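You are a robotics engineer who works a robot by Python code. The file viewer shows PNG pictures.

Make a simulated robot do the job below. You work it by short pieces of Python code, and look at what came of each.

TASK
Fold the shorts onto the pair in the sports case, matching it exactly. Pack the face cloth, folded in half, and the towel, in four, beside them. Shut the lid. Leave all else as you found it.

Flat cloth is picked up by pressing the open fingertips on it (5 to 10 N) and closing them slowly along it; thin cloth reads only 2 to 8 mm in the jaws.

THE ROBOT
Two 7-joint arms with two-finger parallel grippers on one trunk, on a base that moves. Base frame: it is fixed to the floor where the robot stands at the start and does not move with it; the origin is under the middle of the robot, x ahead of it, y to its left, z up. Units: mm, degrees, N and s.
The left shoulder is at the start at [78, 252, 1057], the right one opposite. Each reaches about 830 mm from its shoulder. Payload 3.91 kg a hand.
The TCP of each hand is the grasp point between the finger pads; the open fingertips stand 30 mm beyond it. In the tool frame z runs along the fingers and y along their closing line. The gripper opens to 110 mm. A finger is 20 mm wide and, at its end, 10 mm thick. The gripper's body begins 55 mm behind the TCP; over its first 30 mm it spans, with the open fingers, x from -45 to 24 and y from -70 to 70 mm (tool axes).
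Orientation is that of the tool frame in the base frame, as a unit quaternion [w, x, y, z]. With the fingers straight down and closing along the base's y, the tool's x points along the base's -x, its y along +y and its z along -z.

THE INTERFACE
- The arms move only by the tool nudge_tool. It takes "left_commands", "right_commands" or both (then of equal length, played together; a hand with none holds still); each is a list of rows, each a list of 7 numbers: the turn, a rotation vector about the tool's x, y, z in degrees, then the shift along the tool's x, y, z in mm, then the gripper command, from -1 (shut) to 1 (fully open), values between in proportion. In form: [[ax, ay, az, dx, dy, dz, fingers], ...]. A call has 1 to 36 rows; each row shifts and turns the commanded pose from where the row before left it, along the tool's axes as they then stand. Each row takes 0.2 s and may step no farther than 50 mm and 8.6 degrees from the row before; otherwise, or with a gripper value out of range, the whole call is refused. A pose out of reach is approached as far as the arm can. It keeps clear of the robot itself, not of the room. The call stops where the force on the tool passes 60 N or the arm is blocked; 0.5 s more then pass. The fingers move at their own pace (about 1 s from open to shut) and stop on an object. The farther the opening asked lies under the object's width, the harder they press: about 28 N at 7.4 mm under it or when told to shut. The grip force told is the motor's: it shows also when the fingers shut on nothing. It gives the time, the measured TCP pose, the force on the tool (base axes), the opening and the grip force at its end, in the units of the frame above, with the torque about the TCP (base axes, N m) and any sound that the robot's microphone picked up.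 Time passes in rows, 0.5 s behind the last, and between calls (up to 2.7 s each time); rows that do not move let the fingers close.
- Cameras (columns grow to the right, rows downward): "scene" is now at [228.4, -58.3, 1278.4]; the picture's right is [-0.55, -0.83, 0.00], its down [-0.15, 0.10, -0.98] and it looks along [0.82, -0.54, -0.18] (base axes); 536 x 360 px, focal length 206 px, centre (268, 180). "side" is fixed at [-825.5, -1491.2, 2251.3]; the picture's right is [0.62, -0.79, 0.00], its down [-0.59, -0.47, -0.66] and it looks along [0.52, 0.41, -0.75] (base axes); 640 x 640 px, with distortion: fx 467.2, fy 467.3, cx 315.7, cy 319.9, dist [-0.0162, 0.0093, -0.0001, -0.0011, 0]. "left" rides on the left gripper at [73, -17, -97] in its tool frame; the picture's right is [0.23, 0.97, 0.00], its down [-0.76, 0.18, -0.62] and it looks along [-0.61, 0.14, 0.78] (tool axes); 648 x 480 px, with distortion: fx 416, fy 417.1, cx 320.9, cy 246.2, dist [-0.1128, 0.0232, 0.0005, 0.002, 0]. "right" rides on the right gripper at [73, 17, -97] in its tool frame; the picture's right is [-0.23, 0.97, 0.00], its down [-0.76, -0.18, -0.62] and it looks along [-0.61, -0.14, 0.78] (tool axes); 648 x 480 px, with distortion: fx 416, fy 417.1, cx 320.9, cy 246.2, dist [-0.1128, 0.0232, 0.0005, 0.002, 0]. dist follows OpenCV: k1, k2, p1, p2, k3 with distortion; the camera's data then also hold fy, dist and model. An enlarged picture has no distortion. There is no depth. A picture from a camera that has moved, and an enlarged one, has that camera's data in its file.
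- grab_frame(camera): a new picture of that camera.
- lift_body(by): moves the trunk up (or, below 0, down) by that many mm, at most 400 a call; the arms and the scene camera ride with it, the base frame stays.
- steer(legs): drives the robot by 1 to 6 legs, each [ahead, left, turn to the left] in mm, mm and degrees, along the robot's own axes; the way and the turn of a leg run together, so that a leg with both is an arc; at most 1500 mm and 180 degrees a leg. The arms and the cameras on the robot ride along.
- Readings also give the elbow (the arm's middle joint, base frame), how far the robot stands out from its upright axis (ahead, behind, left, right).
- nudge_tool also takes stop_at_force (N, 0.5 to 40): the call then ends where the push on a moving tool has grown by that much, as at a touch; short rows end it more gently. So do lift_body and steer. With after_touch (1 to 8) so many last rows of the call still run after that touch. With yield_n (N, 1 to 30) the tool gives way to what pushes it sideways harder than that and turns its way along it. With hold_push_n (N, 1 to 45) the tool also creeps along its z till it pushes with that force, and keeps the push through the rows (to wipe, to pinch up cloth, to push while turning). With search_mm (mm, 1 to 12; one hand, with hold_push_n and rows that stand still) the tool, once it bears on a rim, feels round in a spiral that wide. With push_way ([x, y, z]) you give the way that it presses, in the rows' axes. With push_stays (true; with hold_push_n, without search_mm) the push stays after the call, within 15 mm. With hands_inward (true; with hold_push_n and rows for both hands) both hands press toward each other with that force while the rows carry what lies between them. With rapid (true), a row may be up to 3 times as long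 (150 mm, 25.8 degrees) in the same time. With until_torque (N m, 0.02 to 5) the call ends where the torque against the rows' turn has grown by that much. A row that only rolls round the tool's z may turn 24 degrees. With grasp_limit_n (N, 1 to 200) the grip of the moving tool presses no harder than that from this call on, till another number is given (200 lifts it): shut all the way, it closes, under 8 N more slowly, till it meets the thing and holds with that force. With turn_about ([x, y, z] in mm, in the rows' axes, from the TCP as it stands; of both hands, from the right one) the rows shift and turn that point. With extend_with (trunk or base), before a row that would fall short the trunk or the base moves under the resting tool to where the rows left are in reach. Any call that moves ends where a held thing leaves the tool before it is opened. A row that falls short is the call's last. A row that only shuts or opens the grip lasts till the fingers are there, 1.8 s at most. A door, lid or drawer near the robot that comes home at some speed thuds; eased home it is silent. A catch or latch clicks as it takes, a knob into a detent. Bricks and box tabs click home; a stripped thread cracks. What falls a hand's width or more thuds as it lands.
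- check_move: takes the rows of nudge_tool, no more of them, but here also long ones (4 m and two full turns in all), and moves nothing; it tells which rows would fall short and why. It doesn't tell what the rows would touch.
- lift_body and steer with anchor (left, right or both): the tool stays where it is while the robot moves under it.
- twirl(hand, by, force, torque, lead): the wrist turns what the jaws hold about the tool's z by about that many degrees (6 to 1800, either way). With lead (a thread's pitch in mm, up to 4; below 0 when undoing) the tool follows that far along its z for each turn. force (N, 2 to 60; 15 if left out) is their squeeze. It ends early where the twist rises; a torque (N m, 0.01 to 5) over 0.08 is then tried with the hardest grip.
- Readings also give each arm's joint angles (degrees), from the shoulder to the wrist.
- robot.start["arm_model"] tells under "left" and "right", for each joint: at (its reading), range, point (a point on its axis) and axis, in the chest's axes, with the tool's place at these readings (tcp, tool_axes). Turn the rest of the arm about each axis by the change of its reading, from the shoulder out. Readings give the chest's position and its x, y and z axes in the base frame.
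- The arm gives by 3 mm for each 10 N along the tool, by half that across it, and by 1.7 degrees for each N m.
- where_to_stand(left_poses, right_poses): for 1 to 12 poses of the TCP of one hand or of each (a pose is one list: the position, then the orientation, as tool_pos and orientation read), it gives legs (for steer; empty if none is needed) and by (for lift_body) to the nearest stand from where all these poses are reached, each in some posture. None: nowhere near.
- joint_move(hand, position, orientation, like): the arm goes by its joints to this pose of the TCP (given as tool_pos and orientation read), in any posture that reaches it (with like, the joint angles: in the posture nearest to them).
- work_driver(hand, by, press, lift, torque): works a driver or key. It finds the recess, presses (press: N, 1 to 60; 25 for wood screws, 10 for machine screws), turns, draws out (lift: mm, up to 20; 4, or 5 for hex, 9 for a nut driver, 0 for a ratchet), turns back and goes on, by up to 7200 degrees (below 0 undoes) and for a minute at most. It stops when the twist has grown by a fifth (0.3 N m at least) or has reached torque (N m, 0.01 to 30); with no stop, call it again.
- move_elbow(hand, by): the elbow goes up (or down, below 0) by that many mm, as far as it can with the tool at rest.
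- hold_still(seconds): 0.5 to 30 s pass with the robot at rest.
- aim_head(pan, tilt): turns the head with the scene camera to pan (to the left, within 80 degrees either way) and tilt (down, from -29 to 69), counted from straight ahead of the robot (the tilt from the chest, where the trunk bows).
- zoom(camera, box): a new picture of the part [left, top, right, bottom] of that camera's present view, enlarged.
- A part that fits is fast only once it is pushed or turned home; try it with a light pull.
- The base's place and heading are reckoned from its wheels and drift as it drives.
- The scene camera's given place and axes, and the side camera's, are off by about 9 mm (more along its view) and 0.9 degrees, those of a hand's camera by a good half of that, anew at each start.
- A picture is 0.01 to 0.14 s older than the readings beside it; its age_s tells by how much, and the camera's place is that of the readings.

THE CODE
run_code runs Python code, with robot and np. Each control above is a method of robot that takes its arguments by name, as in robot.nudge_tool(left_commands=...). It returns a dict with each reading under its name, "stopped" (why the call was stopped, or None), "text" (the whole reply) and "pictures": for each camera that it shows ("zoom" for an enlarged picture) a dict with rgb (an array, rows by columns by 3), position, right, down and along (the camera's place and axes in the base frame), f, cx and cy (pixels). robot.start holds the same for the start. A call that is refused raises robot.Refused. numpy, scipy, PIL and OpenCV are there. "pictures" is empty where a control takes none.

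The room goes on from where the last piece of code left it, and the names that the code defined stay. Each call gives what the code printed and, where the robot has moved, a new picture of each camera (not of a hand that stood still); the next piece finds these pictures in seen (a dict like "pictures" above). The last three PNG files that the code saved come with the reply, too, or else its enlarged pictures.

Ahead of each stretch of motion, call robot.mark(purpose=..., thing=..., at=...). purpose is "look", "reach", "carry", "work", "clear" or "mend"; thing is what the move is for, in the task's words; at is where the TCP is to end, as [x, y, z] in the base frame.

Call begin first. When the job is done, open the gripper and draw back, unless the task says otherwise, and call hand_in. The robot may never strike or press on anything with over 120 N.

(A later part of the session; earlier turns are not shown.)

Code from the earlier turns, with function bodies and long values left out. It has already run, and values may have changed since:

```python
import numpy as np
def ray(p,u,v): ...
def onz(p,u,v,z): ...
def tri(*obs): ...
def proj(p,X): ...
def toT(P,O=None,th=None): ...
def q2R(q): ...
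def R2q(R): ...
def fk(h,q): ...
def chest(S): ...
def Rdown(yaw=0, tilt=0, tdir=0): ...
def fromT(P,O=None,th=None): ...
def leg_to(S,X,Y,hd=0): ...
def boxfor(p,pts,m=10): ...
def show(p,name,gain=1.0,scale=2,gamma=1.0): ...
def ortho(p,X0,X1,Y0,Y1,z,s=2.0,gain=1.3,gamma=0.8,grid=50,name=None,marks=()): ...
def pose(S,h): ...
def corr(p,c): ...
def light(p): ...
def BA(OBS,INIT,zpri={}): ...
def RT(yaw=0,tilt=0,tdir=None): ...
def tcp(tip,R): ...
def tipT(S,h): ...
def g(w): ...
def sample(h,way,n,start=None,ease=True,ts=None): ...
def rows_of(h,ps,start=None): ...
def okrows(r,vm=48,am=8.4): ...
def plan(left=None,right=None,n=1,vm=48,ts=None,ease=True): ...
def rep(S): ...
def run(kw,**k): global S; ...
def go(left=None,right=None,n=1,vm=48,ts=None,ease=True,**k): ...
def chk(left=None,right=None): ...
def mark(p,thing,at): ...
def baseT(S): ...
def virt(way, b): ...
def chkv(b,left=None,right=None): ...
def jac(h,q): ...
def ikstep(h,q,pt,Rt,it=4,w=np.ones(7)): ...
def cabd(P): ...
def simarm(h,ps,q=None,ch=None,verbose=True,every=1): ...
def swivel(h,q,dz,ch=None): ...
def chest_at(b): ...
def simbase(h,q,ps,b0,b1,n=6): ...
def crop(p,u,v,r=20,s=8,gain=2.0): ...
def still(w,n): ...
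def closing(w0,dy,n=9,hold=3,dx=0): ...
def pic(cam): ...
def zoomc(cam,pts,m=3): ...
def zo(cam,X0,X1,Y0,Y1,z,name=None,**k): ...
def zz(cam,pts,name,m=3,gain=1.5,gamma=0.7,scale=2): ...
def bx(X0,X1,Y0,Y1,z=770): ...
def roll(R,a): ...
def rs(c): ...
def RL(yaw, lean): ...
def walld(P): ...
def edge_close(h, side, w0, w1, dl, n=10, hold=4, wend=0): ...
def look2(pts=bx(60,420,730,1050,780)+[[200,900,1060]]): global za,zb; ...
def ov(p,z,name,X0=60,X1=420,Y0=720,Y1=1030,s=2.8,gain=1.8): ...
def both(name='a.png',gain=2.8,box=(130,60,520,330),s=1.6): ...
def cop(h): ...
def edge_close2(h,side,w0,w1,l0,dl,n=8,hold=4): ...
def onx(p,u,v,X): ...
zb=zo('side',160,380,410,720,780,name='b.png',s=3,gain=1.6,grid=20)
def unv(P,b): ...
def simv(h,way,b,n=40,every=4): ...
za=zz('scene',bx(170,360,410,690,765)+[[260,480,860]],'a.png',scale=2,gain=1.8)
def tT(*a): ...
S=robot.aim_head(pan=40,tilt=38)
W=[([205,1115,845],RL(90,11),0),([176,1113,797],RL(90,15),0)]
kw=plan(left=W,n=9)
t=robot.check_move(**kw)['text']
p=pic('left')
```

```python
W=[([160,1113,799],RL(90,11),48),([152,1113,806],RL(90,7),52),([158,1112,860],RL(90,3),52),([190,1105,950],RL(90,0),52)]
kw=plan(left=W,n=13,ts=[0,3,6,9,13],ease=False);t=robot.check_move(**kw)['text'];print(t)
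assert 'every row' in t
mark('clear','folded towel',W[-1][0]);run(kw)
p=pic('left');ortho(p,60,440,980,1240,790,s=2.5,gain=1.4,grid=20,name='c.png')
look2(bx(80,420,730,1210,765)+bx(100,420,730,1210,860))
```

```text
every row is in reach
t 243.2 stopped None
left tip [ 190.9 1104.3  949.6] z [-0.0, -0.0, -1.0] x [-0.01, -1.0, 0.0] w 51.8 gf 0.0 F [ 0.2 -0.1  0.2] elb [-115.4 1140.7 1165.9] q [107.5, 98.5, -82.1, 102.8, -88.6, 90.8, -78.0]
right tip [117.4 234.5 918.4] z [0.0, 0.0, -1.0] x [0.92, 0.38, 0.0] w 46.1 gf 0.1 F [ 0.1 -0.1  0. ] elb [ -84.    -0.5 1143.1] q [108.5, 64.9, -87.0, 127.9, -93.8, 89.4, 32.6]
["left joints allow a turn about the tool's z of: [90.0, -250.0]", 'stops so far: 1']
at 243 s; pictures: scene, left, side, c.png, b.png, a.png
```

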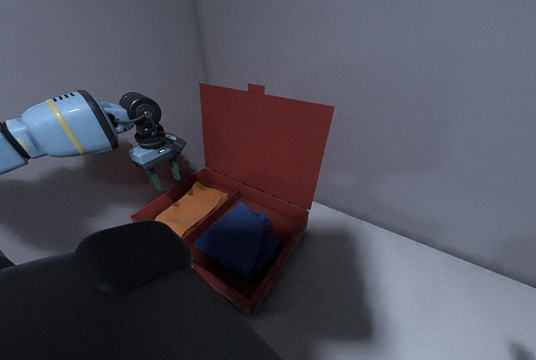

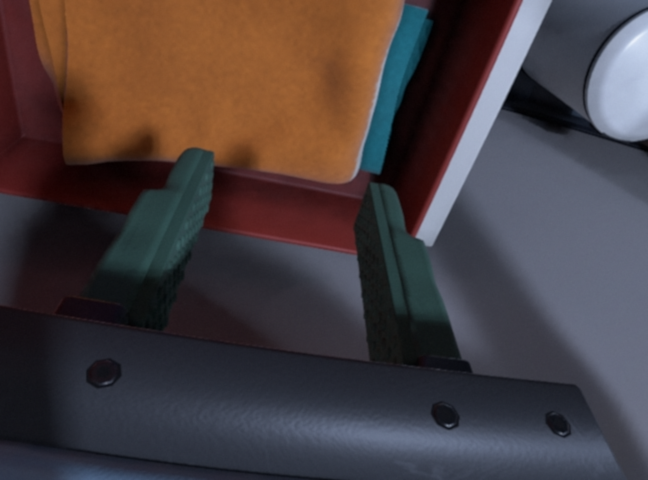

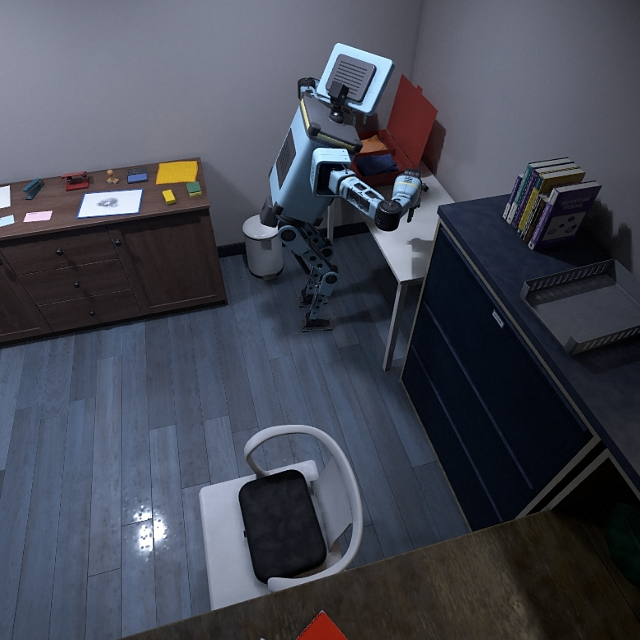

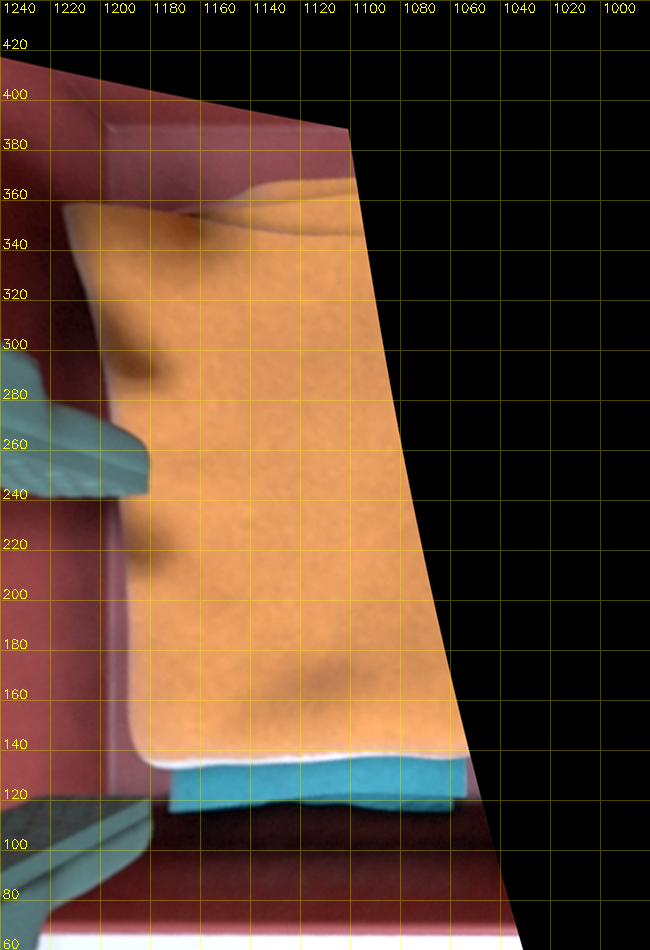

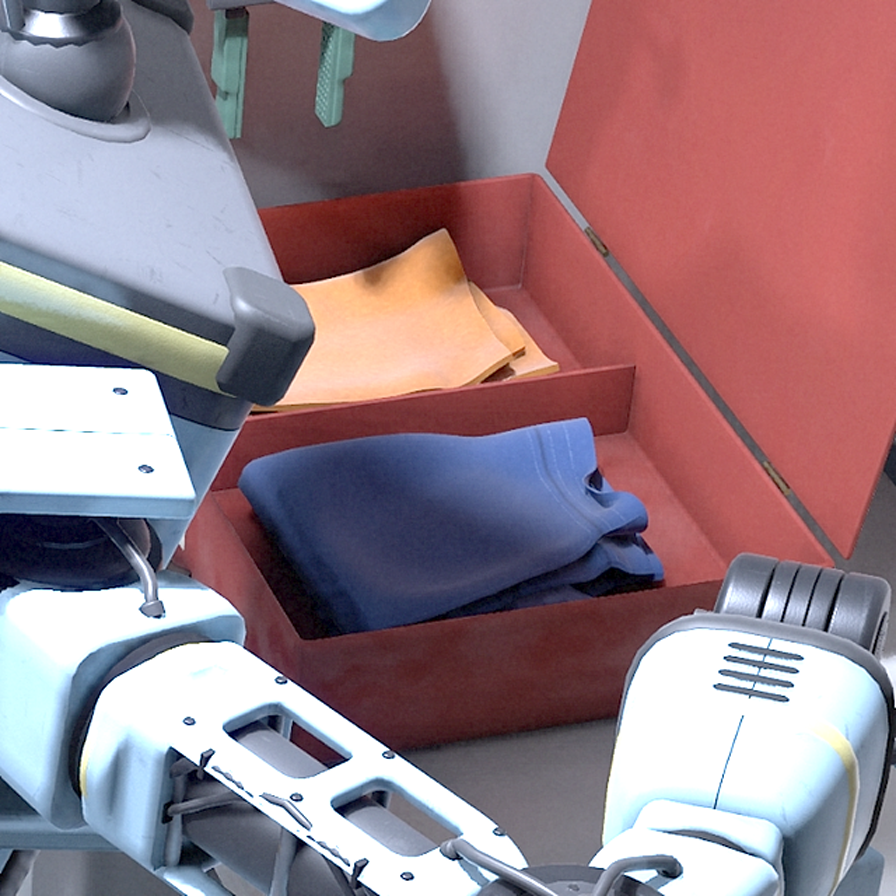

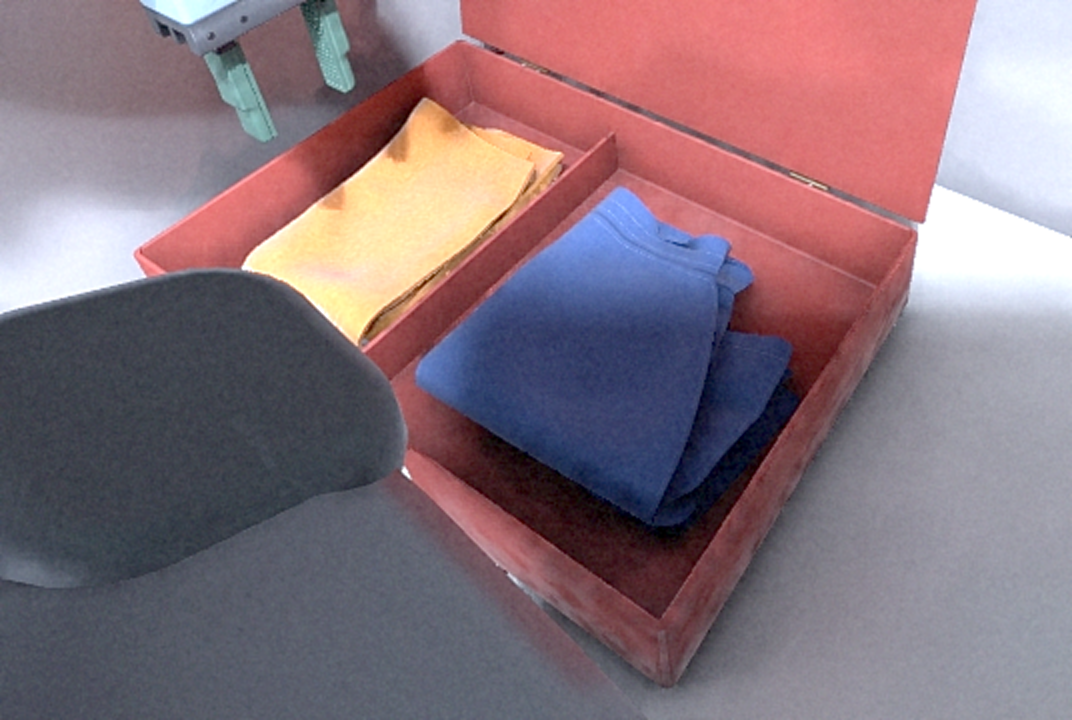

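```python
print(tT((zb,445/1.4,229/1.4),(za,424/2,99/2)))
pts=bx(290,400,1040,1200,770)+bx(290,400,1040,1200,820)
zl=zz('left',bx(280,390,1100,1205,770)+bx(280,390,1100,1205,820),'c.png',gain=1.2,scale=1.4)
zb=zz('side',pts,'b.png',gain=1.3,scale=1.4);za=zz('scene',pts,'a.png',gain=1.2,scale=2)
```

```text
(array([ 344.2, 1195.5,  816. ]), [2.1, 2.1])
at 243 s; pictures: c.png, b.png, a.png
```

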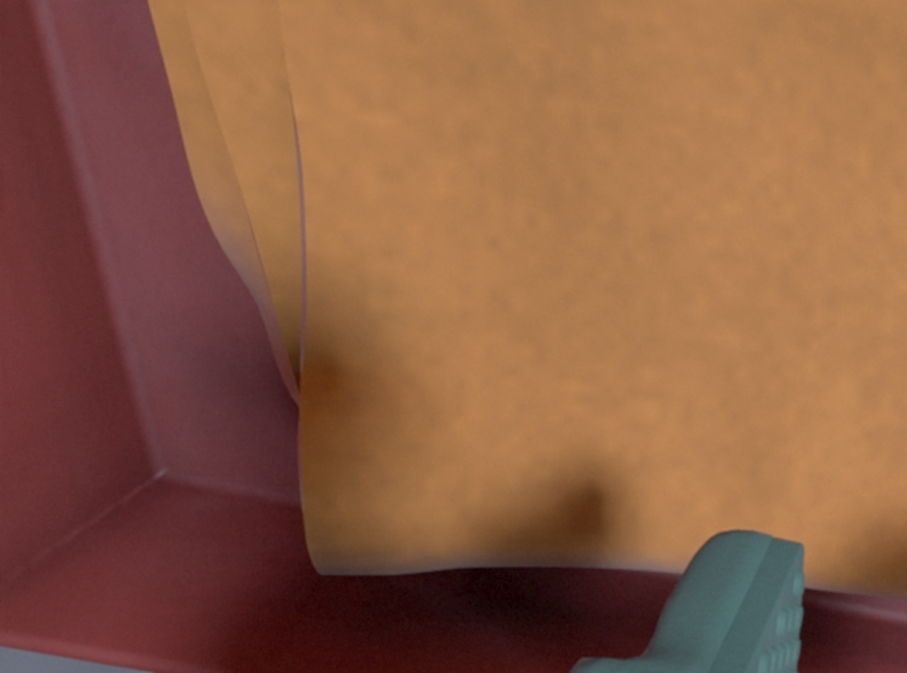

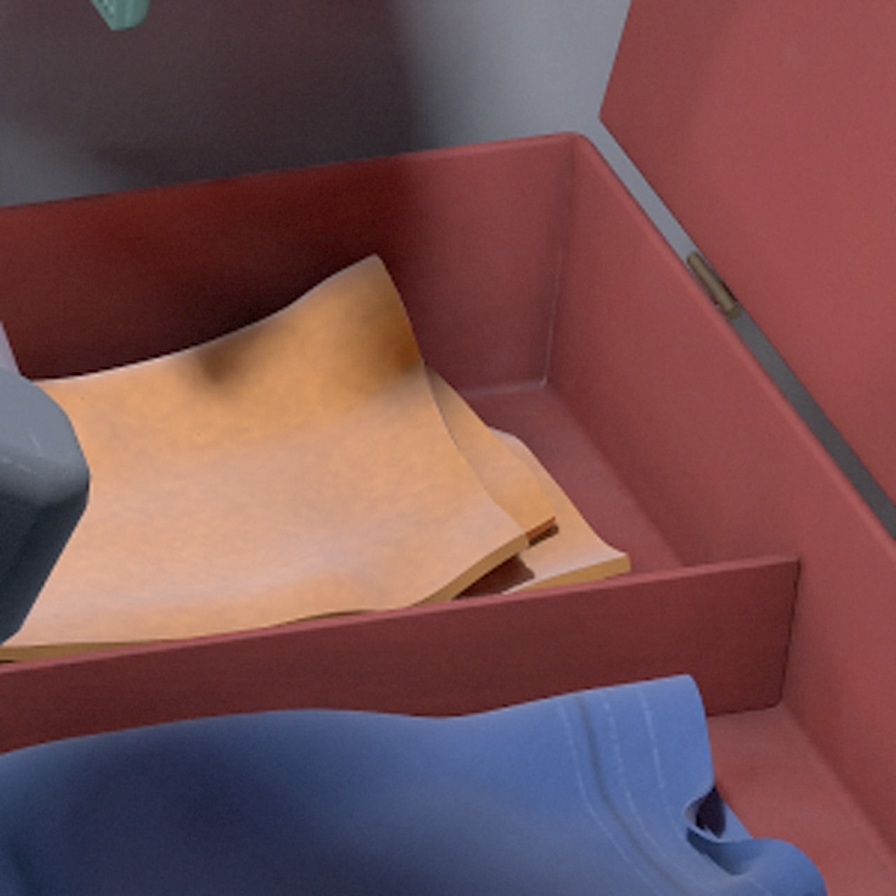

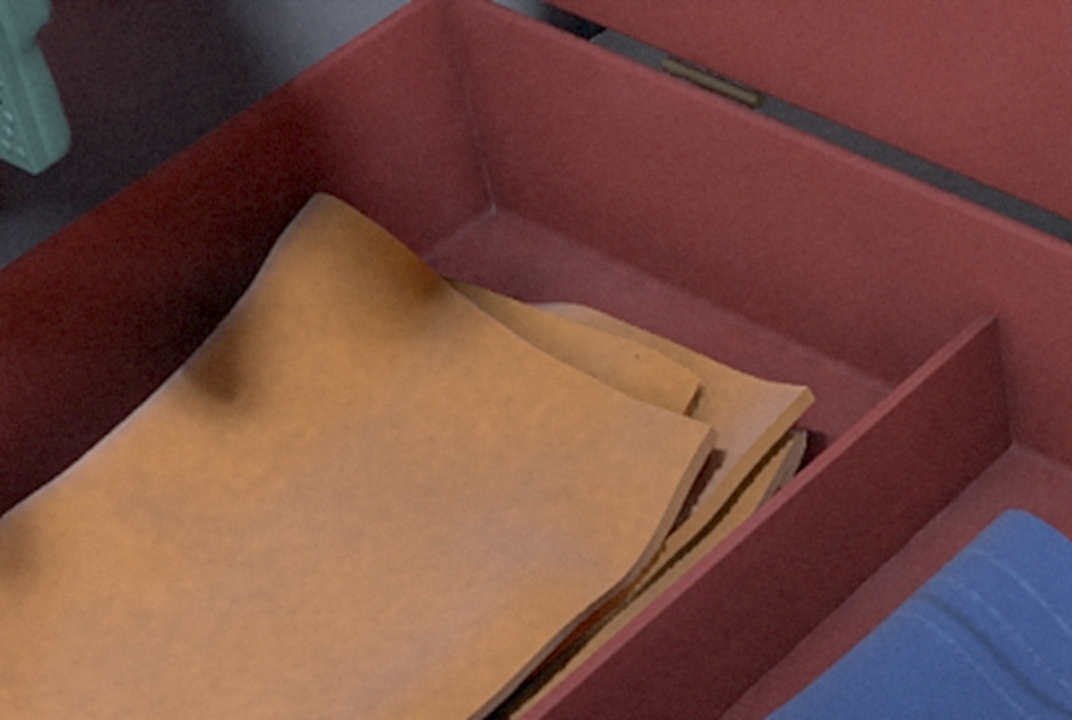

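```python
print('L4',tT((zb,525/1.4,536/1.4),(za,710/2,426/2)))
print('L3',tT((zb,554/1.4,518/1.4),(za,698/2,380/2)))
print('L2',tT((zb,627/1.4,557/1.4),(za,808/2,387/2)))
for z in (780,785,790): print('L1',toT(onz(za,805/2,431/2,z)))
print('top fold corner',tT((zb,378/1.4,256/1.4),(za,324/2,194/2)),tT((zl,318/1.4,572/1.4),(za,324/2,194/2)))
print('roll',tT((zb,512/1.4,434/1.4),(za,575/2,305/2)),tT((zl,212/1.4,230/1.4),(za,575/2,305/2)))
lidp=bx(400,500,715,1215,840)+bx(440,500,715,1215,1210)
lb=zz('side',lidp,'b.png',gain=1.5,scale=1.6);la=zz('scene',lidp,'a.png',gain=1.5,scale=2)
```

```text
L4 (array([ 338.7, 1058.1,  805.4]), [0.8, 0.8])
L3 (array([ 356.9, 1080.2,  796.2]), [1.0, 1.0])
L2 (array([ 369. , 1054.9,  796.4]), [0.8, 0.8])
L1 [ 367.7 1058.   780. ]
L1 [ 363.9 1053.9  785. ]
L1 [ 360.2 1049.7  790. ]
top fold corner (array([ 342.9, 1190.8,  819.1]), [1.6, 1.6]) (array([ 347.9, 1201.8,  808.6]), [0.9, 0.9])
roll (array([ 362.4, 1127.5,  795.7]), [1.2, 1.2]) (array([ 370.1, 1139. ,  783.2]), [0.2, 0.2])
at 243 s; pictures: b.png, a.png
```

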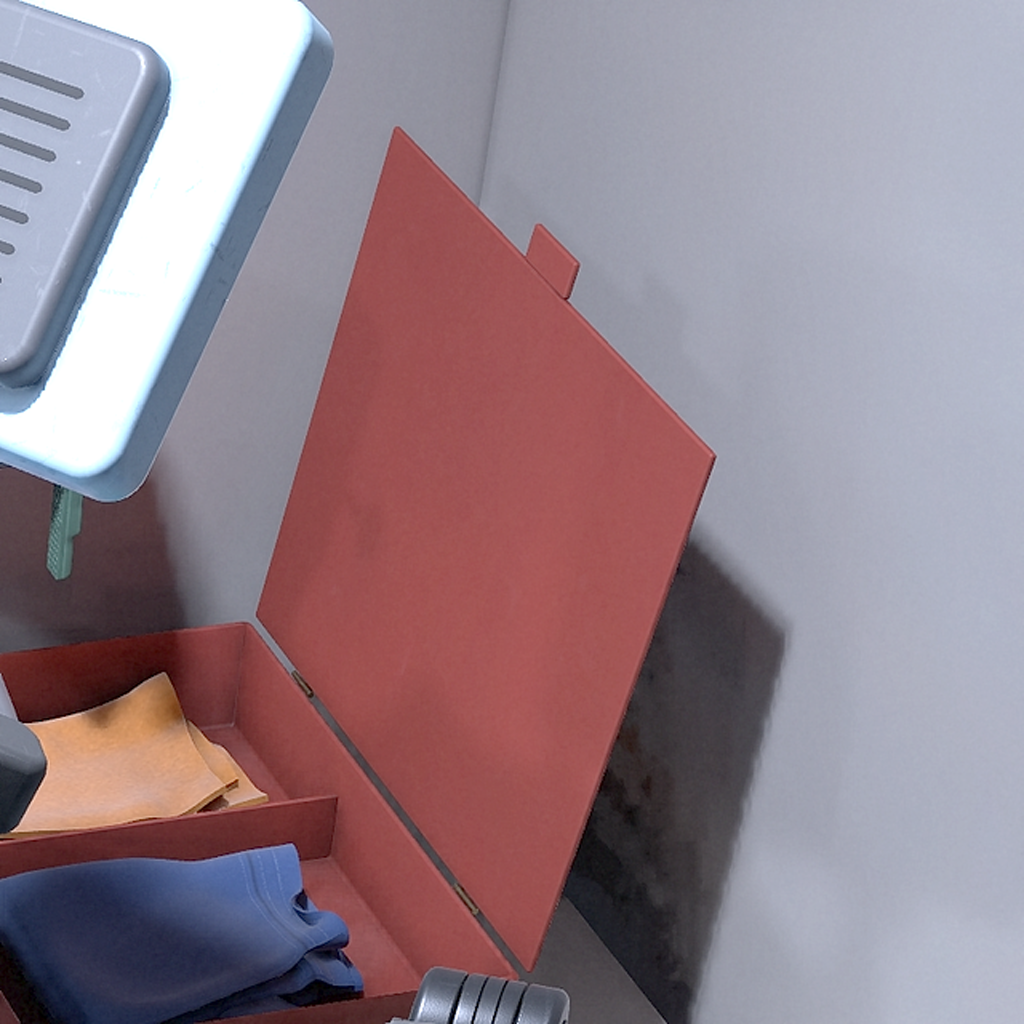

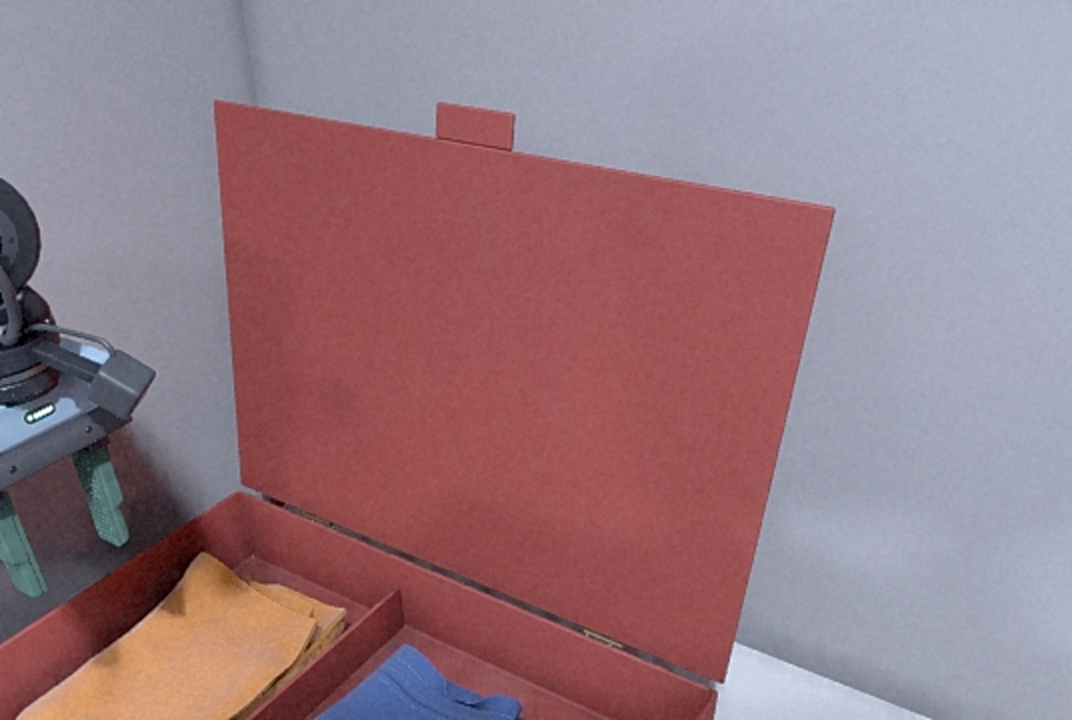

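```python
for nm,a_,b_ in [('TL',(397,128),(216,102)),('TR',(712,458),(833,210)),('tabTL',(538,226),(438,104)),('tabTR',(577,265),(513,115)),('tabBR',(566,297),(511,149)),('BL',(257,613),(242,485)),('BR',(529,970),(723,682)),('hingeL',(303,684),(316,519)),('hingeR',(467,898),(602,638)),('rimBL',(248,622),(239,491))]:
    print(nm,tT((lb,a_[0]/1.6,a_[1]/1.6),(la,b_[0]/2,b_[1]/2)))
t1=zz('side',bx(450,500,910,1020,1140)+bx(450,500,910,1020,1215),'b.png',gain=1.4,scale=1.4)
t2=zz('side',bx(380,430,720,860,820)+bx(380,430,720,860,880),'c.png',gain=1.6,scale=1.4)
t3=zz('scene',bx(450,500,910,1020,1140)+bx(450,500,910,1020,1215),'a.png',gain=1.4,scale=1.6)
print(robot.start['arm_model']['left'])
```

```text
TL (array([ 477.7, 1219.6, 1154.4]), [0.4, 0.4])
TR (array([ 469.3,  737.3, 1158.9]), [0.3, 0.3])
tabTL (array([ 477.1, 1006.2, 1178.5]), [0.1, 0.1])
tabTR (array([ 476.1,  947.2, 1179.5]), [0.2, 0.2])
tabBR (array([ 472.4,  946.9, 1160.7]), [0.7, 0.7])
BL (array([ 418.1, 1215.6,  838.6]), [2.5, 2.5])
BR (array([413.5, 736.3, 843.6]), [0.0, 0.0])
hingeL (array([ 418.2, 1125.6,  833.1]), [1.3, 1.3])
hingeR (array([413.8, 833.4, 837.8]), [0.6, 0.6])
rimBL (array([ 412.8, 1215.7,  833.7]), [1.5, 1.5])
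{'at': [160.29, 14.52, -92.11, 72.2, -56.6, 107.43, -117.94], 'range': [[-66.0, 170.0], [-23.0, 147.0], [-147.0, 147.0], [2.0, 144.0], [-164.0, 164.0], [-115.0, 115.0], [-172.0, 172.0]], 'point': [[20.0, 182.0, 0.0], [20.0, 252.0, 0.0], [52.6, 277.0, 91.0], [132.2, 306.4, 310.0], [161.4, 239.4, 382.3], [206.0, 63.0, 484.9], [235.6, 63.1, 438.6]], 'axis': [[0.0, -1.0, 0.0], [-0.9414, 0.0, 0.3373], [-0.3265, -0.2507, -0.9113], [0.9376, 0.0357, -0.3458], [-0.2133, 0.8444, -0.4913], [0.7453, 0.4658, 0.477], [-0.5388, -0.0007, 0.8425]], 'slides': [False, False, False, False, False, False, False], 'tcp': [308.4, 63.2, 324.9], 'tool_axes': [[-0.8424, 0.0031, -0.5388], [0.0023, 1.0, 0.0023], [0.5388, 0.0007, -0.8425]]}
at 243 s; pictures: b.png, c.png, a.png
```

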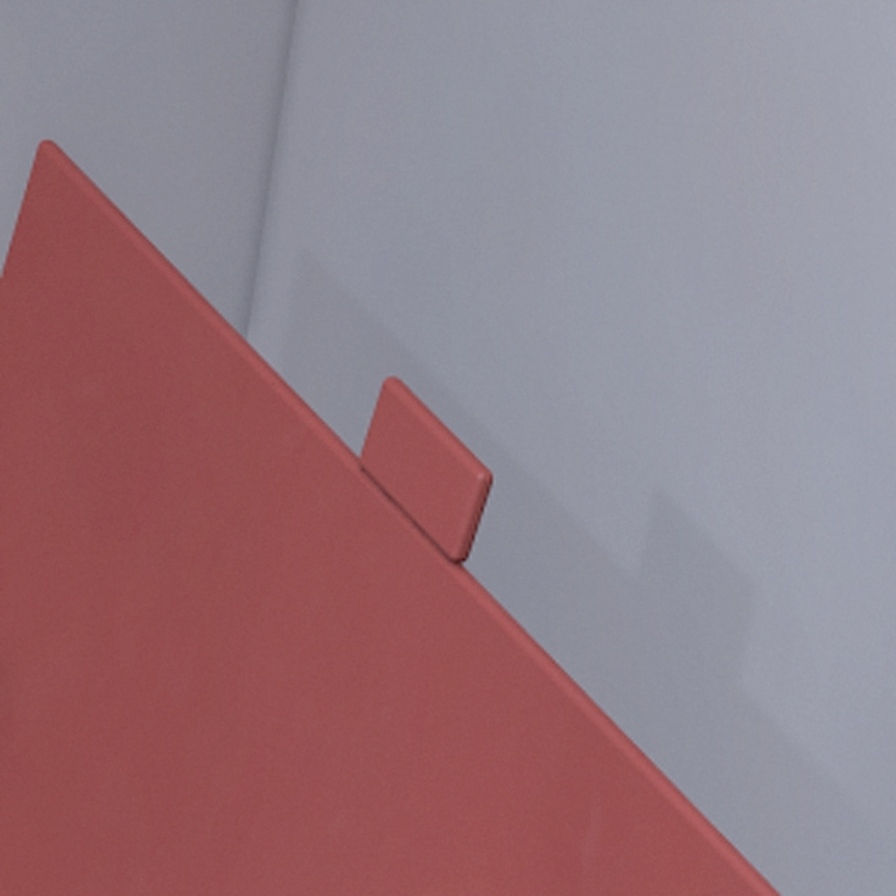

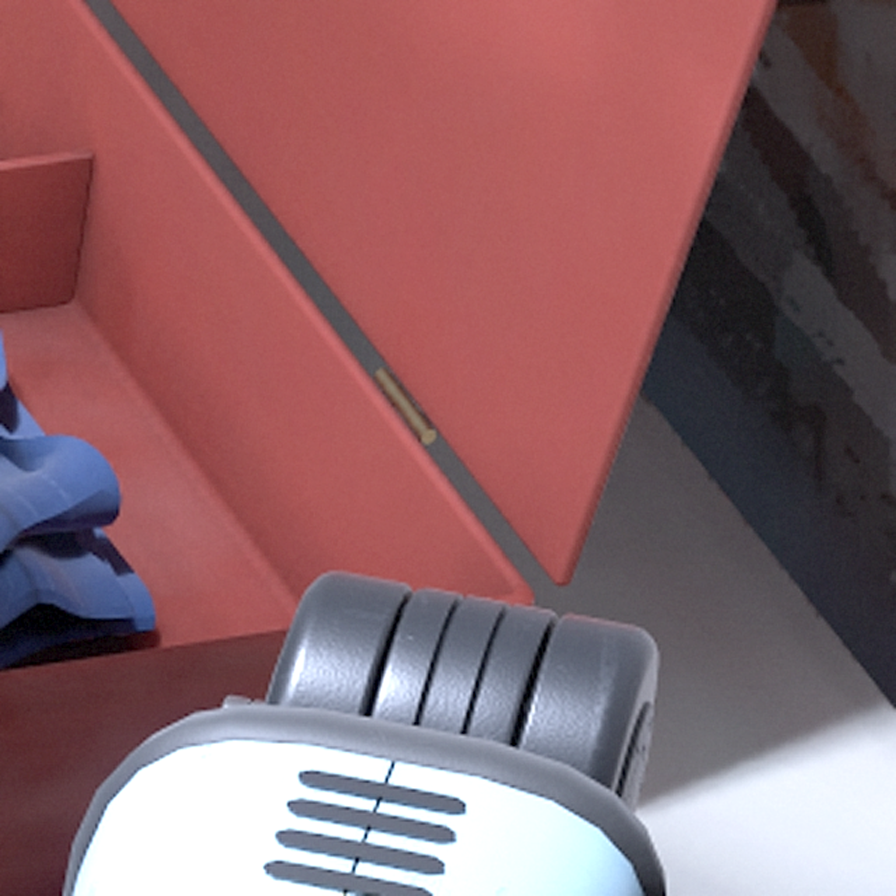

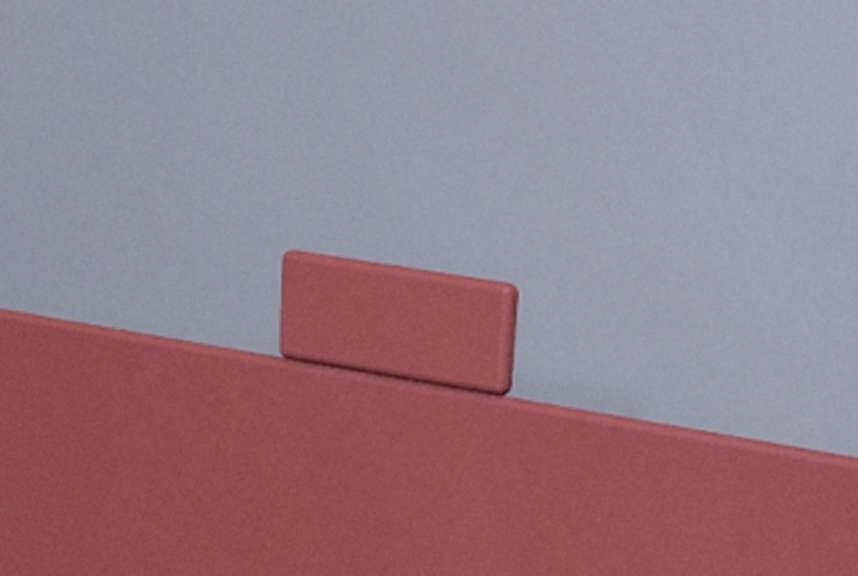

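```python
HG=np.array([412.,841.]);RTAB=344.;YT=976.
def fork(a,phi,w,D,lat=0,Y=None):
    # tab's top edge lies D behind the fingertips and lat toward the upper finger
    ar,pr=np.radians(a),np.radians(phi)
    E=HG+RTAB*np.array([-np.cos(ar),np.sin(ar)]);zt=np.array([np.sin(pr),-np.cos(pr)]);c=np.array([np.cos(pr),np.sin(pr)])
    C=E+D*zt-lat*c
    return ([C[0],YT if Y is None else Y,C[1]],RL(90,phi),w)
for phi0 in (25,35,45):
    W=[([290,1030,1110],RL(90,phi0*0.6),50),fork(100.7,phi0,50,-45,8),fork(100.7,phi0,50,22,8)]+[fork(a,max(phi0,90-a),14,22) for a in (80,60,40,20,10,0)]
    print(phi0,end=' ');chk(left=W)
phi0=35
W=[([290,1030,1110],RL(90,phi0*0.6),50),fork(100.7,phi0,50,-45,8),fork(100.7,phi0,50,22,8)]+[fork(a,max(phi0,90-a),14,22) for a in (80,60,40,20,10,0)]
simv('left',W,baseT(S),48,3)
```

```text
25 left hand would fall short: row 6, 7, 8, 9 (row 6: joint 4 at its end (1 is at the shoulder); short by 37.0 mm and 6.0 degrees; another posture of the arm reaches the last pose; with extend_with the robot looks for a place from which the rows are in reach)
35 left hand would fall short: row 6, 7, 8, 9 (row 6: joint 4 at its end (1 is at the shoulder); short by 40.0 mm and 5.0 degrees; another posture of the arm reaches the last pose; with extend_with the robot looks for a place from which the rows are in reach)
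45 left hand would fall short: row 6, 7, 8, 9 (row 6: joint 4 at its end (1 is at the shoulder); short by 49.0 mm and 2.0 degrees; another posture of the arm reaches the last pose; with extend_with the robot looks for a place from which the rows are in reach)
0 tip [ 198. 1096.  969.] elb [-114. 1141. 1166.] wr [ 190. 1096. 1189.] err 0 [109.  98. -80. 104. -89.  92. -76.]
3 tip [ 226. 1070. 1025.] elb [ -99. 1139. 1167.] wr [ 192. 1071. 1242.] err 0 [113.  96. -74. 106. -89.  95. -72.]
6 tip [ 260. 1047. 1075.] elb [ -72. 1134. 1171.] wr [ 201. 1047. 1287.] err 0 [117.  91. -70. 105. -90.  97. -68.]
9 tip [ 298. 1026. 1119.] elb [ -37. 1125. 1177.] wr [ 216. 1026. 1323.] err 0 [120.  84. -67. 102. -93.  98. -65.]
12 tip [ 350. 1002. 1164.] elb [  14. 1102. 1190.] wr [ 251. 1002. 1360.] err 0 [124.  74. -65.  94. -98.  99. -65.]
15 tip [ 406.  982. 1201.] elb [  58. 1071. 1207.] wr [ 292.  982. 1388.] err 0 [ 127.   64.  -65.   83. -103.   97.  -68.]
18 tip [ 455.  976. 1204.] elb [  83. 1049. 1212.] wr [ 329.  976. 1384.] err 0 [ 127.   59.  -66.   74. -107.   92.  -71.]
21 tip [ 479.  976. 1157.] elb [  89. 1047. 1194.] wr [ 353.  976. 1337.] err 0 [ 121.   58.  -67.   73. -108.   85.  -71.]
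24 tip [ 412.  976. 1160.] elb [  42. 1086. 1187.] wr [ 286.  976. 1341.] err 0 [ 121.   69.  -66.   90. -104.   89.  -64.]
27 tip [ 340.  976. 1159.] elb [ -12. 1115. 1181.] wr [ 214.  976. 1339.] err 0 [ 120.   79.  -64.  106. -100.   91.  -58.]
30 tip [ 278.  976. 1134.] elb [ -73. 1134. 1174.] wr [ 152.  976. 1315.] err 0 [119.  90. -64. 120. -96.  88. -54.]
33 tip [ 223.  976. 1102.] elb [-157. 1141. 1168.] wr [  82.  976. 1271.] err 0 [117. 105. -68. 135. -97.  77. -51.]
36 tip [ 174.  976. 1058.] elb [-244. 1126. 1161.] wr [  36. 1010. 1217.] err 32 [ 116.  121.  -78.  140. -100.   58.  -59.]
39 tip [ 136.  976. 1006.] elb [-333. 1079. 1123.] wr [ -26. 1053. 1109.] err 59 [ 122.  138. -104.  140. -104.   29.  -82.]
42 tip [108. 976. 947.] elb [-338. 1078. 1148.] wr [ -54. 1037. 1034.] err 44 [ 114.  138. -120.  140. -136.    5.  -63.]
45 tip [ 93. 976. 884.] elb [-340. 1077. 1155.] wr [ -76. 1066.  996.] err 74 [ 111.  138. -126.  133. -146.  -11.  -57.]
47 tip [ 90. 976. 841.] elb [-308. 1094. 1207.] wr [ -95. 1061.  986.] err 109 [  97.  133. -126.  133. -110.  -28.  -93.]
at 243 s; pictures: scene, side
```

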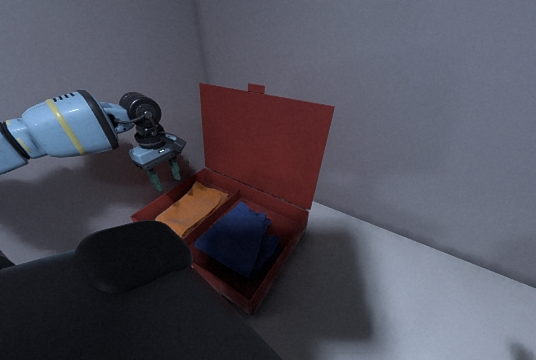

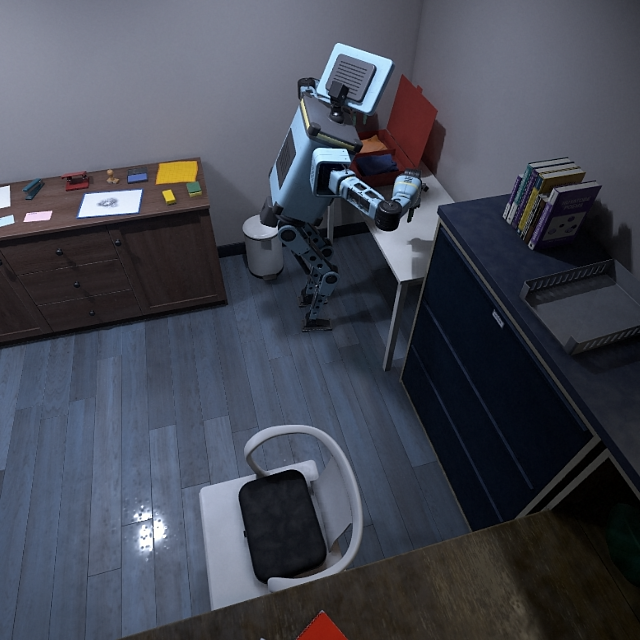

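```python
def lidway(phi0,phi1):
    A=(80,60,40,20,10,0)
    return [([250,1050,1090],RL(90,phi0*0.6),50),fork(100.7,phi0,50,-45,8),fork(100.7,phi0,50,22,8)]+[fork(a,min(phi1,max(phi0,90-a)),14,22) for a in A]
for b in [(-300,565,-8),(-350,565,-8),(-400,565,-8),(-350,620,-8)]:
    for ph in [(35,60),(35,90),(45,75)]:
        print(ph,end=' ');chkv(b,lidway(*ph),None)
simv('left',lidway(35,90),(-370,565,-8),48,3)
```

```text
(35, 60) (-300, 565, -8) left hand would fall short: row 7, 8, 9 (row 7: joint 4 at its end (1 is at the shoulder); short by 100.0 mm and 9.0 degrees; another posture of the arm reaches the last pose; with extend_with the robot looks for a place from which the rows are in reach)
(35, 90) (-300, 565, -8) left hand would fall short: row 7, 8, 9 (row 7: joint 4 at its end (1 is at the shoulder); short by 106.0 mm and 17.0 degrees; another posture of the arm reaches the last pose; with extend_with the robot looks for a place from which the rows are in reach)
(45, 75) (-300, 565, -8) left hand would fall short: row 7, 8, 9 (row 7: joint 4 at its end (1 is at the shoulder); short by 106.0 mm and 17.0 degrees; another posture of the arm reaches the last pose; with extend_with the robot looks for a place from which the rows are in reach)
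(35, 60) (-350, 565, -8) left hand would fall short: row 2, 3 (row 2: the arm is stretched; short by 3.0 mm and 0.0 degrees; another posture of the arm reaches the last pose; with extend_with the robot looks for a place from which the rows are in reach)
(35, 90) (-350, 565, -8) left hand would fall short: row 2, 3 (row 2: the arm is stretched; short by 3.0 mm and 0.0 degrees; another posture of the arm reaches the last pose; with extend_with the robot looks for a place from which the rows are in reach)
(45, 75) (-350, 565, -8) every row is in reach
(35, 60) (-400, 565, -8) left hand would fall short: row 2, 3, 4, 8, 9 (row 2: the arm is stretched; short by 76.0 mm and 5.0 degrees; another posture of the arm reaches the last pose; with extend_with the robot looks for a place from which the rows are in reach)
(35, 90) (-400, 565, -8) left hand would fall short: row 2, 3, 4, 7, 8, 9 (row 2: the arm is stretched; short by 76.0 mm and 5.0 degrees; another posture of the arm reaches the last pose; with extend_with the robot looks for a place from which the rows are in reach)
(45, 75) (-400, 565, -8) left hand would fall short: row 2, 3, 7, 8, 9 (row 2: the arm is stretched; short by 10.0 mm and 1.0 degrees; another posture of the arm reaches the last pose; with extend_with the robot looks for a place from which the rows are in reach)
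(35, 60) (-350, 620, -8) left hand would fall short: row 3, 7, 8, 9 (row 3: the arm is stretched; short by 23.0 mm and 0.0 degrees; another posture of the arm reaches the last pose; with extend_with the robot looks for a place from which the rows are in reach)
(35, 90) (-350, 620, -8) left hand would fall short: row 3, 7, 8, 9 (row 3: the arm is stretched; short by 23.0 mm and 0.0 degrees; another posture of the arm reaches the last pose; with extend_with the robot looks for a place from which the rows are in reach)
(45, 75) (-350, 620, -8) left hand would fall short: row 7, 8, 9 (row 7: joint 4 at its end (1 is at the shoulder); short by 89.0 mm and 14.0 degrees; another posture of the arm reaches the last pose; with extend_with the robot looks for a place from which the rows are in reach)
0 tip [  70. 1103.  963.] elb [-243. 1141. 1165.] wr [  63. 1103. 1183.] err 0 [109.  96. -81. 101. -89.  91. -77.]
3 tip [ 126. 1088. 1004.] elb [-204. 1135. 1165.] wr [  96. 1088. 1222.] err 0 [112.  89. -77.  96. -91.  93. -76.]
6 tip [ 182. 1072. 1044.] elb [-162. 1122. 1168.] wr [ 130. 1072. 1257.] err 0 [115.  82. -74.  90. -94.  94. -75.]
9 tip [ 238. 1054. 1082.] elb [-119. 1102. 1177.] wr [ 164. 1054. 1289.] err 0 [118.  74. -72.  82. -97.  93. -75.]
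12 tip [ 297. 1031. 1124.] elb [ -71. 1068. 1194.] wr [ 206. 1031. 1325.] err 0 [ 123.   63.  -71.   70. -101.   92.  -78.]
15 tip [ 357. 1002. 1171.] elb [ -22. 1012. 1225.] wr [ 253. 1002. 1364.] err 0 [ 128.   50.  -71.   52. -106.   90.  -83.]
18 tip [ 414.  981. 1205.] elb [  18.  906. 1276.] wr [ 295.  980. 1390.] err 1 [ 135.   29.  -72.   14. -109.   82.  -99.]
21 tip [ 465.  976. 1190.] elb [  26.  900. 1259.] wr [ 310.  968. 1358.] err 23 [ 132.   28.  -70.   14. -110.   74.  -98.]
24 tip [ 467.  976. 1157.] elb [  30.  900. 1244.] wr [ 319.  970. 1329.] err 17 [ 128.   28.  -67.   14. -112.   72.  -98.]
27 tip [ 380.  976. 1162.] elb [ -19. 1013. 1203.] wr [ 254.  976. 1342.] err 0 [ 122.   50.  -66.   58. -111.   84.  -78.]
30 tip [ 310.  976. 1149.] elb [ -71. 1069. 1182.] wr [ 184.  976. 1330.] err 0 [ 118.   63.  -64.   82. -107.   87.  -67.]
33 tip [ 246.  976. 1117.] elb [-131. 1109. 1168.] wr [ 117.  976. 1295.] err 0 [ 112.   76.  -64.  102. -105.   83.  -59.]
36 tip [ 189.  976. 1074.] elb [-223. 1139. 1169.] wr [  33.  976. 1228.] err 0 [ 104.   93.  -67.  123. -112.   65.  -48.]
39 tip [ 145.  976. 1020.] elb [-295. 1142. 1181.] wr [ -39.  976. 1142.] err 0 [  99.  106.  -81.  137. -139.   44.  -28.]
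42 tip [111. 976. 956.] elb [-379. 1094. 1014.] wr [ -94.  976. 1035.] err 0 [ 155.  129. -142.  140. -163.   39.  -43.]
45 tip [ 94. 976. 888.] elb [-439. 1060. 1005.] wr [-135. 1020.  971.] err 48 [ 148.  140. -142.  132. -163.   13.  -53.]
47 tip [ 90. 976. 841.] elb [-439. 1060. 1005.] wr [-135. 1047.  951.] err 97 [ 148.  140. -142.  125. -163.    3.  -53.]
at 243 s; pictures: scene, side
```

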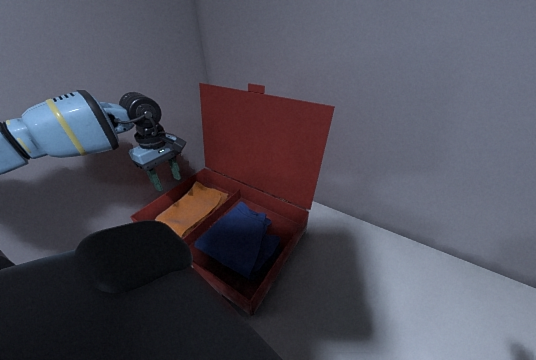

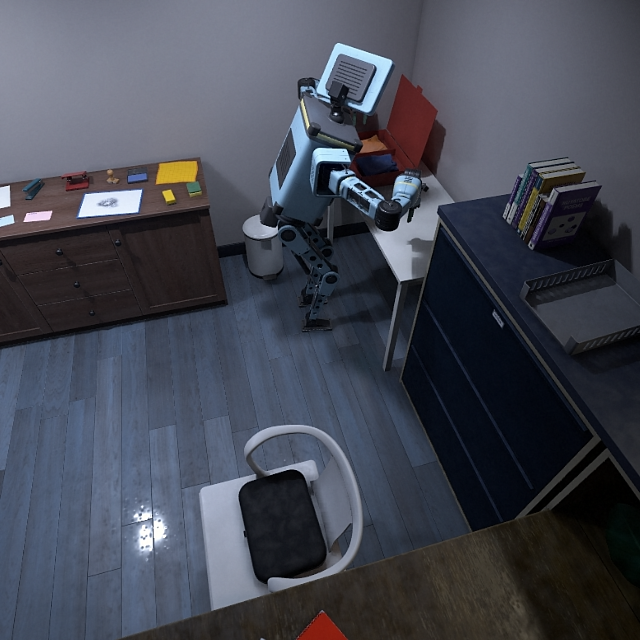

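```python
def evalb(b,way,n=36):
    c,Cm=chest(S);q=np.array(S['left_joint angles'],float);em=0;q4=[];q6=[];ey=[];q5=[]
    for (p,R,w) in sample('left',virt(way,b),n,ease=False):
        q,e=ikstep('left',q,Cm.T@(p-c),Cm.T@R);em=max(em,e);q4.append(q[3]);q6.append(q[5]);q5.append(q[4])
        ey.append(unv(toT(c+fk('left',q)[2][3]@Cm.T),b)[1])
    pts=toT(c+fk('right',np.array(S['right_joint angles']))[2]@Cm.T);P=[unv(p,b) for p in pts]
    cb=min(cabd(P[a]+(P[c_]-P[a])*s) for a,c_ in((1,3),(3,5)) for s in np.linspace(0,1,8))
    return 'err %.0f q4 %.0f..%.0f q5 %.0f q6 %.0f..%.0f elbY %.0f cab %.0f'%(em,min(q4),max(q4),min(q5),min(q6),max(q6),max(ey),cb)
import time;t0=time.time()
for ph in [(45,45),(45,55)]:
  for b in [(-330,565,-8),(-360,565,-8),(-300,500,-8),(-330,500,-8),(-300,460,-8),(-300,500,5),(-270,460,5)]:
    print(ph,b,evalb(b,lidway(*ph)))
print(time.time()-t0)
```

```text
(45, 45) (-330, 565, -8) err 12 q4 46..143 q5 -162 q6 37..91 elbY 1143 cab 221
(45, 45) (-360, 565, -8) err 7 q4 19..139 q5 -162 q6 39..91 elbY 1143 cab 244
(45, 45) (-300, 500, -8) err 0 q4 49..138 q5 -151 q6 28..91 elbY 1078 cab 156
(45, 45) (-330, 500, -8) err 0 q4 31..134 q5 -157 q6 27..91 elbY 1078 cab 179
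(45, 45) (-300, 460, -8) err 0 q4 39..131 q5 -136 q6 23..91 elbY 1038 cab 132
(45, 45) (-300, 500, 5) err 9 q4 13..133 q5 -164 q6 29..91 elbY 1092 cab 104
(45, 45) (-270, 460, 5) err 0 q4 22..130 q5 -156 q6 21..91 elbY 1053 cab 58
(45, 55) (-330, 565, -8) err 28 q4 46..143 q5 -163 q6 30..91 elbY 1143 cab 221
(45, 55) (-360, 565, -8) err 27 q4 19..141 q5 -164 q6 32..91 elbY 1143 cab 244
(45, 55) (-300, 500, -8) err 0 q4 49..139 q5 -158 q6 20..91 elbY 1078 cab 156
(45, 55) (-330, 500, -8) err 0 q4 31..136 q5 -162 q6 22..91 elbY 1078 cab 179
(45, 55) (-300, 460, -8) err 0 q4 40..132 q5 -141 q6 15..91 elbY 1038 cab 132
(45, 55) (-300, 500, 5) err 151 q4 11..134 q5 -162 q6 22..91 elbY 1092 cab 104
(45, 55) (-270, 460, 5) err 14 q4 20..132 q5 -157 q6 14..91 elbY 1053 cab 58
2.8987388610839844
at 243 s; pictures: none, as the robot has not moved
```

```python
def lidway2(p0,pm,p1):
    A=(90,75,60,45,30,15,0)
    return [([250,1030,1090],RL(90,p0*0.6),50),fork(100.7,p0,50,-45,8),fork(100.7,p0,50,22,8)]+[fork(a,np.interp(a,[0,30,100],[p1,pm,p0]),30,22) for a in A]
for ph in [(40,40,50),(40,45,55)]:
  for b in [(-300,480,-8),(-320,480,-8),(-320,490,-15),(-340,490,-20),(-310,470,-15)]:
    print(ph,b,evalb(b,lidway2(*ph)))
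    ps=sample('left',virt(lidway2(*ph),b),36,ease=False)
    print('   ',robot.check_move(left_commands=rows_of('left',ps))['text'][:150])
```

```text
(40, 40, 50) (-300, 480, -8) err 0 q4 35..134 q5 -148 q6 22..92 elbY 1058 cab 143
    every row is in reach
(40, 40, 50) (-320, 480, -8) err 45 q4 11..132 q5 -154 q6 21..92 elbY 1058 cab 160
    left hand would fall short: row 16 (row 16: the arm is stretched; short by 9.0 mm and 0.0 degrees; another posture of the arm reaches the last pose; w
(40, 40, 50) (-320, 490, -15) err 0 q4 40..135 q5 -139 q6 23..92 elbY 1055 cab 177
    every row is in reach
(40, 40, 50) (-340, 490, -20) err 0 q4 36..133 q5 -134 q6 23..93 elbY 1044 cab 196
    every row is in reach
(40, 40, 50) (-310, 470, -15) err 0 q4 40..132 q5 -128 q6 22..92 elbY 1035 cab 156
    every row is in reach
(40, 45, 55) (-300, 480, -8) err 0 q4 35..135 q5 -151 q6 18..92 elbY 1058 cab 143
    every row is in reach
(40, 45, 55) (-320, 480, -8) err 99 q4 11..133 q5 -158 q6 18..92 elbY 1058 cab 160
    left hand would fall short: row 16 (row 16: the arm is stretched; short by 8.0 mm and 0.0 degrees; another posture of the arm reaches the last pose; w
(40, 45, 55) (-320, 490, -15) err 0 q4 40..136 q5 -140 q6 18..92 elbY 1055 cab 177
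    every row is in reach
(40, 45, 55) (-340, 490, -20) err 0 q4 36..134 q5 -145 q6 15..93 elbY 1044 cab 196
    every row is in reach
(40, 45, 55) (-310, 470, -15) err 0 q4 40..133 q5 -128 q6 16..92 elbY 1035 cab 156
    every row is in reach
at 243 s; pictures: scene, side
```

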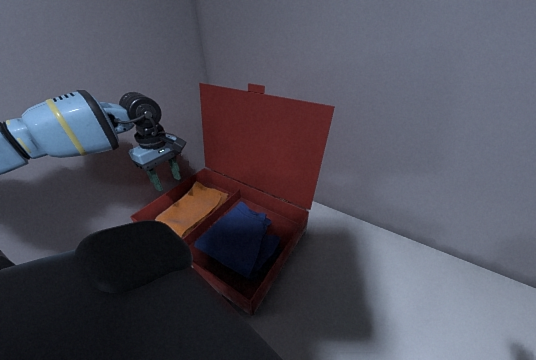

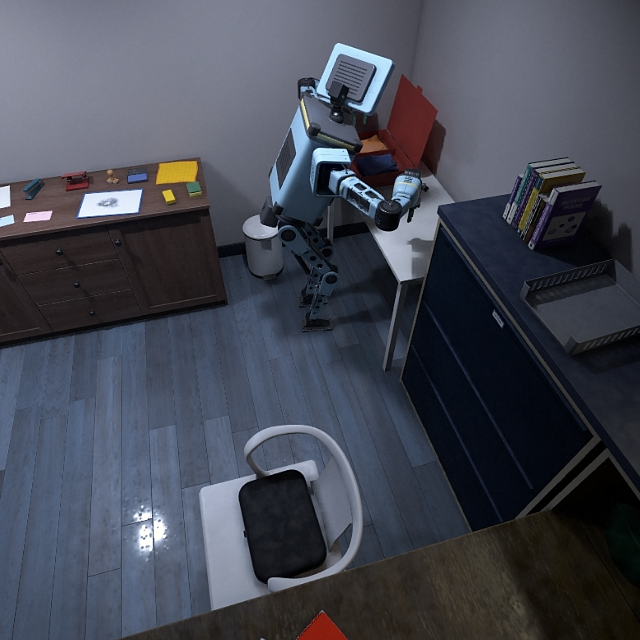

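```python
ps_=pic('side')
print('chair',[toT(onz(ps_,u,v,z)).round(0) for u,v,z in[(300,428,880),(360,490,880),(315,460,450),(365,560,0)]])
mark('reach','lid of the sports case',fork(100.7,40,50,22,8)[0])
S=robot.steer(legs=[leg_to(S,-315,480,-15)]);rep(S);print(baseT(S))
p=pic('left');ortho(p,20,440,840,1240,800,s=2.2,gain=1.6,grid=20,name='c.png')
look2(bx(30,200,860,1080,765)+bx(30,200,860,1080,860))
```

```text
chair [array([-617., -652.,  880.]), array([-496., -896.,  880.]), array([-546., -585.,  450.]), array([-402., -899.,    0.])]
t 245.0 stopped None
left tip [168.8 968.6 949.8] z [-0.0, -0.0, -1.0] x [-0.12, -0.99, 0.0] w 51.8 gf 0.1 F [ 0.1 -0.   0. ] elb [-130.3 1040.1 1166. ] q [107.5, 98.6, -82.1, 102.9, -88.6, 90.7, -78.0]
right tip [ -3.9 112.5 918.3] z [0.01, 0.0, -1.0] x [0.96, 0.27, 0.01] w 46.1 gf 0.0 F [-0.  -0.1  0.2] elb [-231.   -97.7 1142.9] q [108.5, 64.9, -87.0, 127.9, -93.8, 89.4, 32.6]
['stops so far: 1']
(np.float64(-314.01993220872356), np.float64(480.5245489833258), np.float64(-14.399999999999999))
at 245 s; pictures: scene, right, left, side, c.png, b.png, a.png
```

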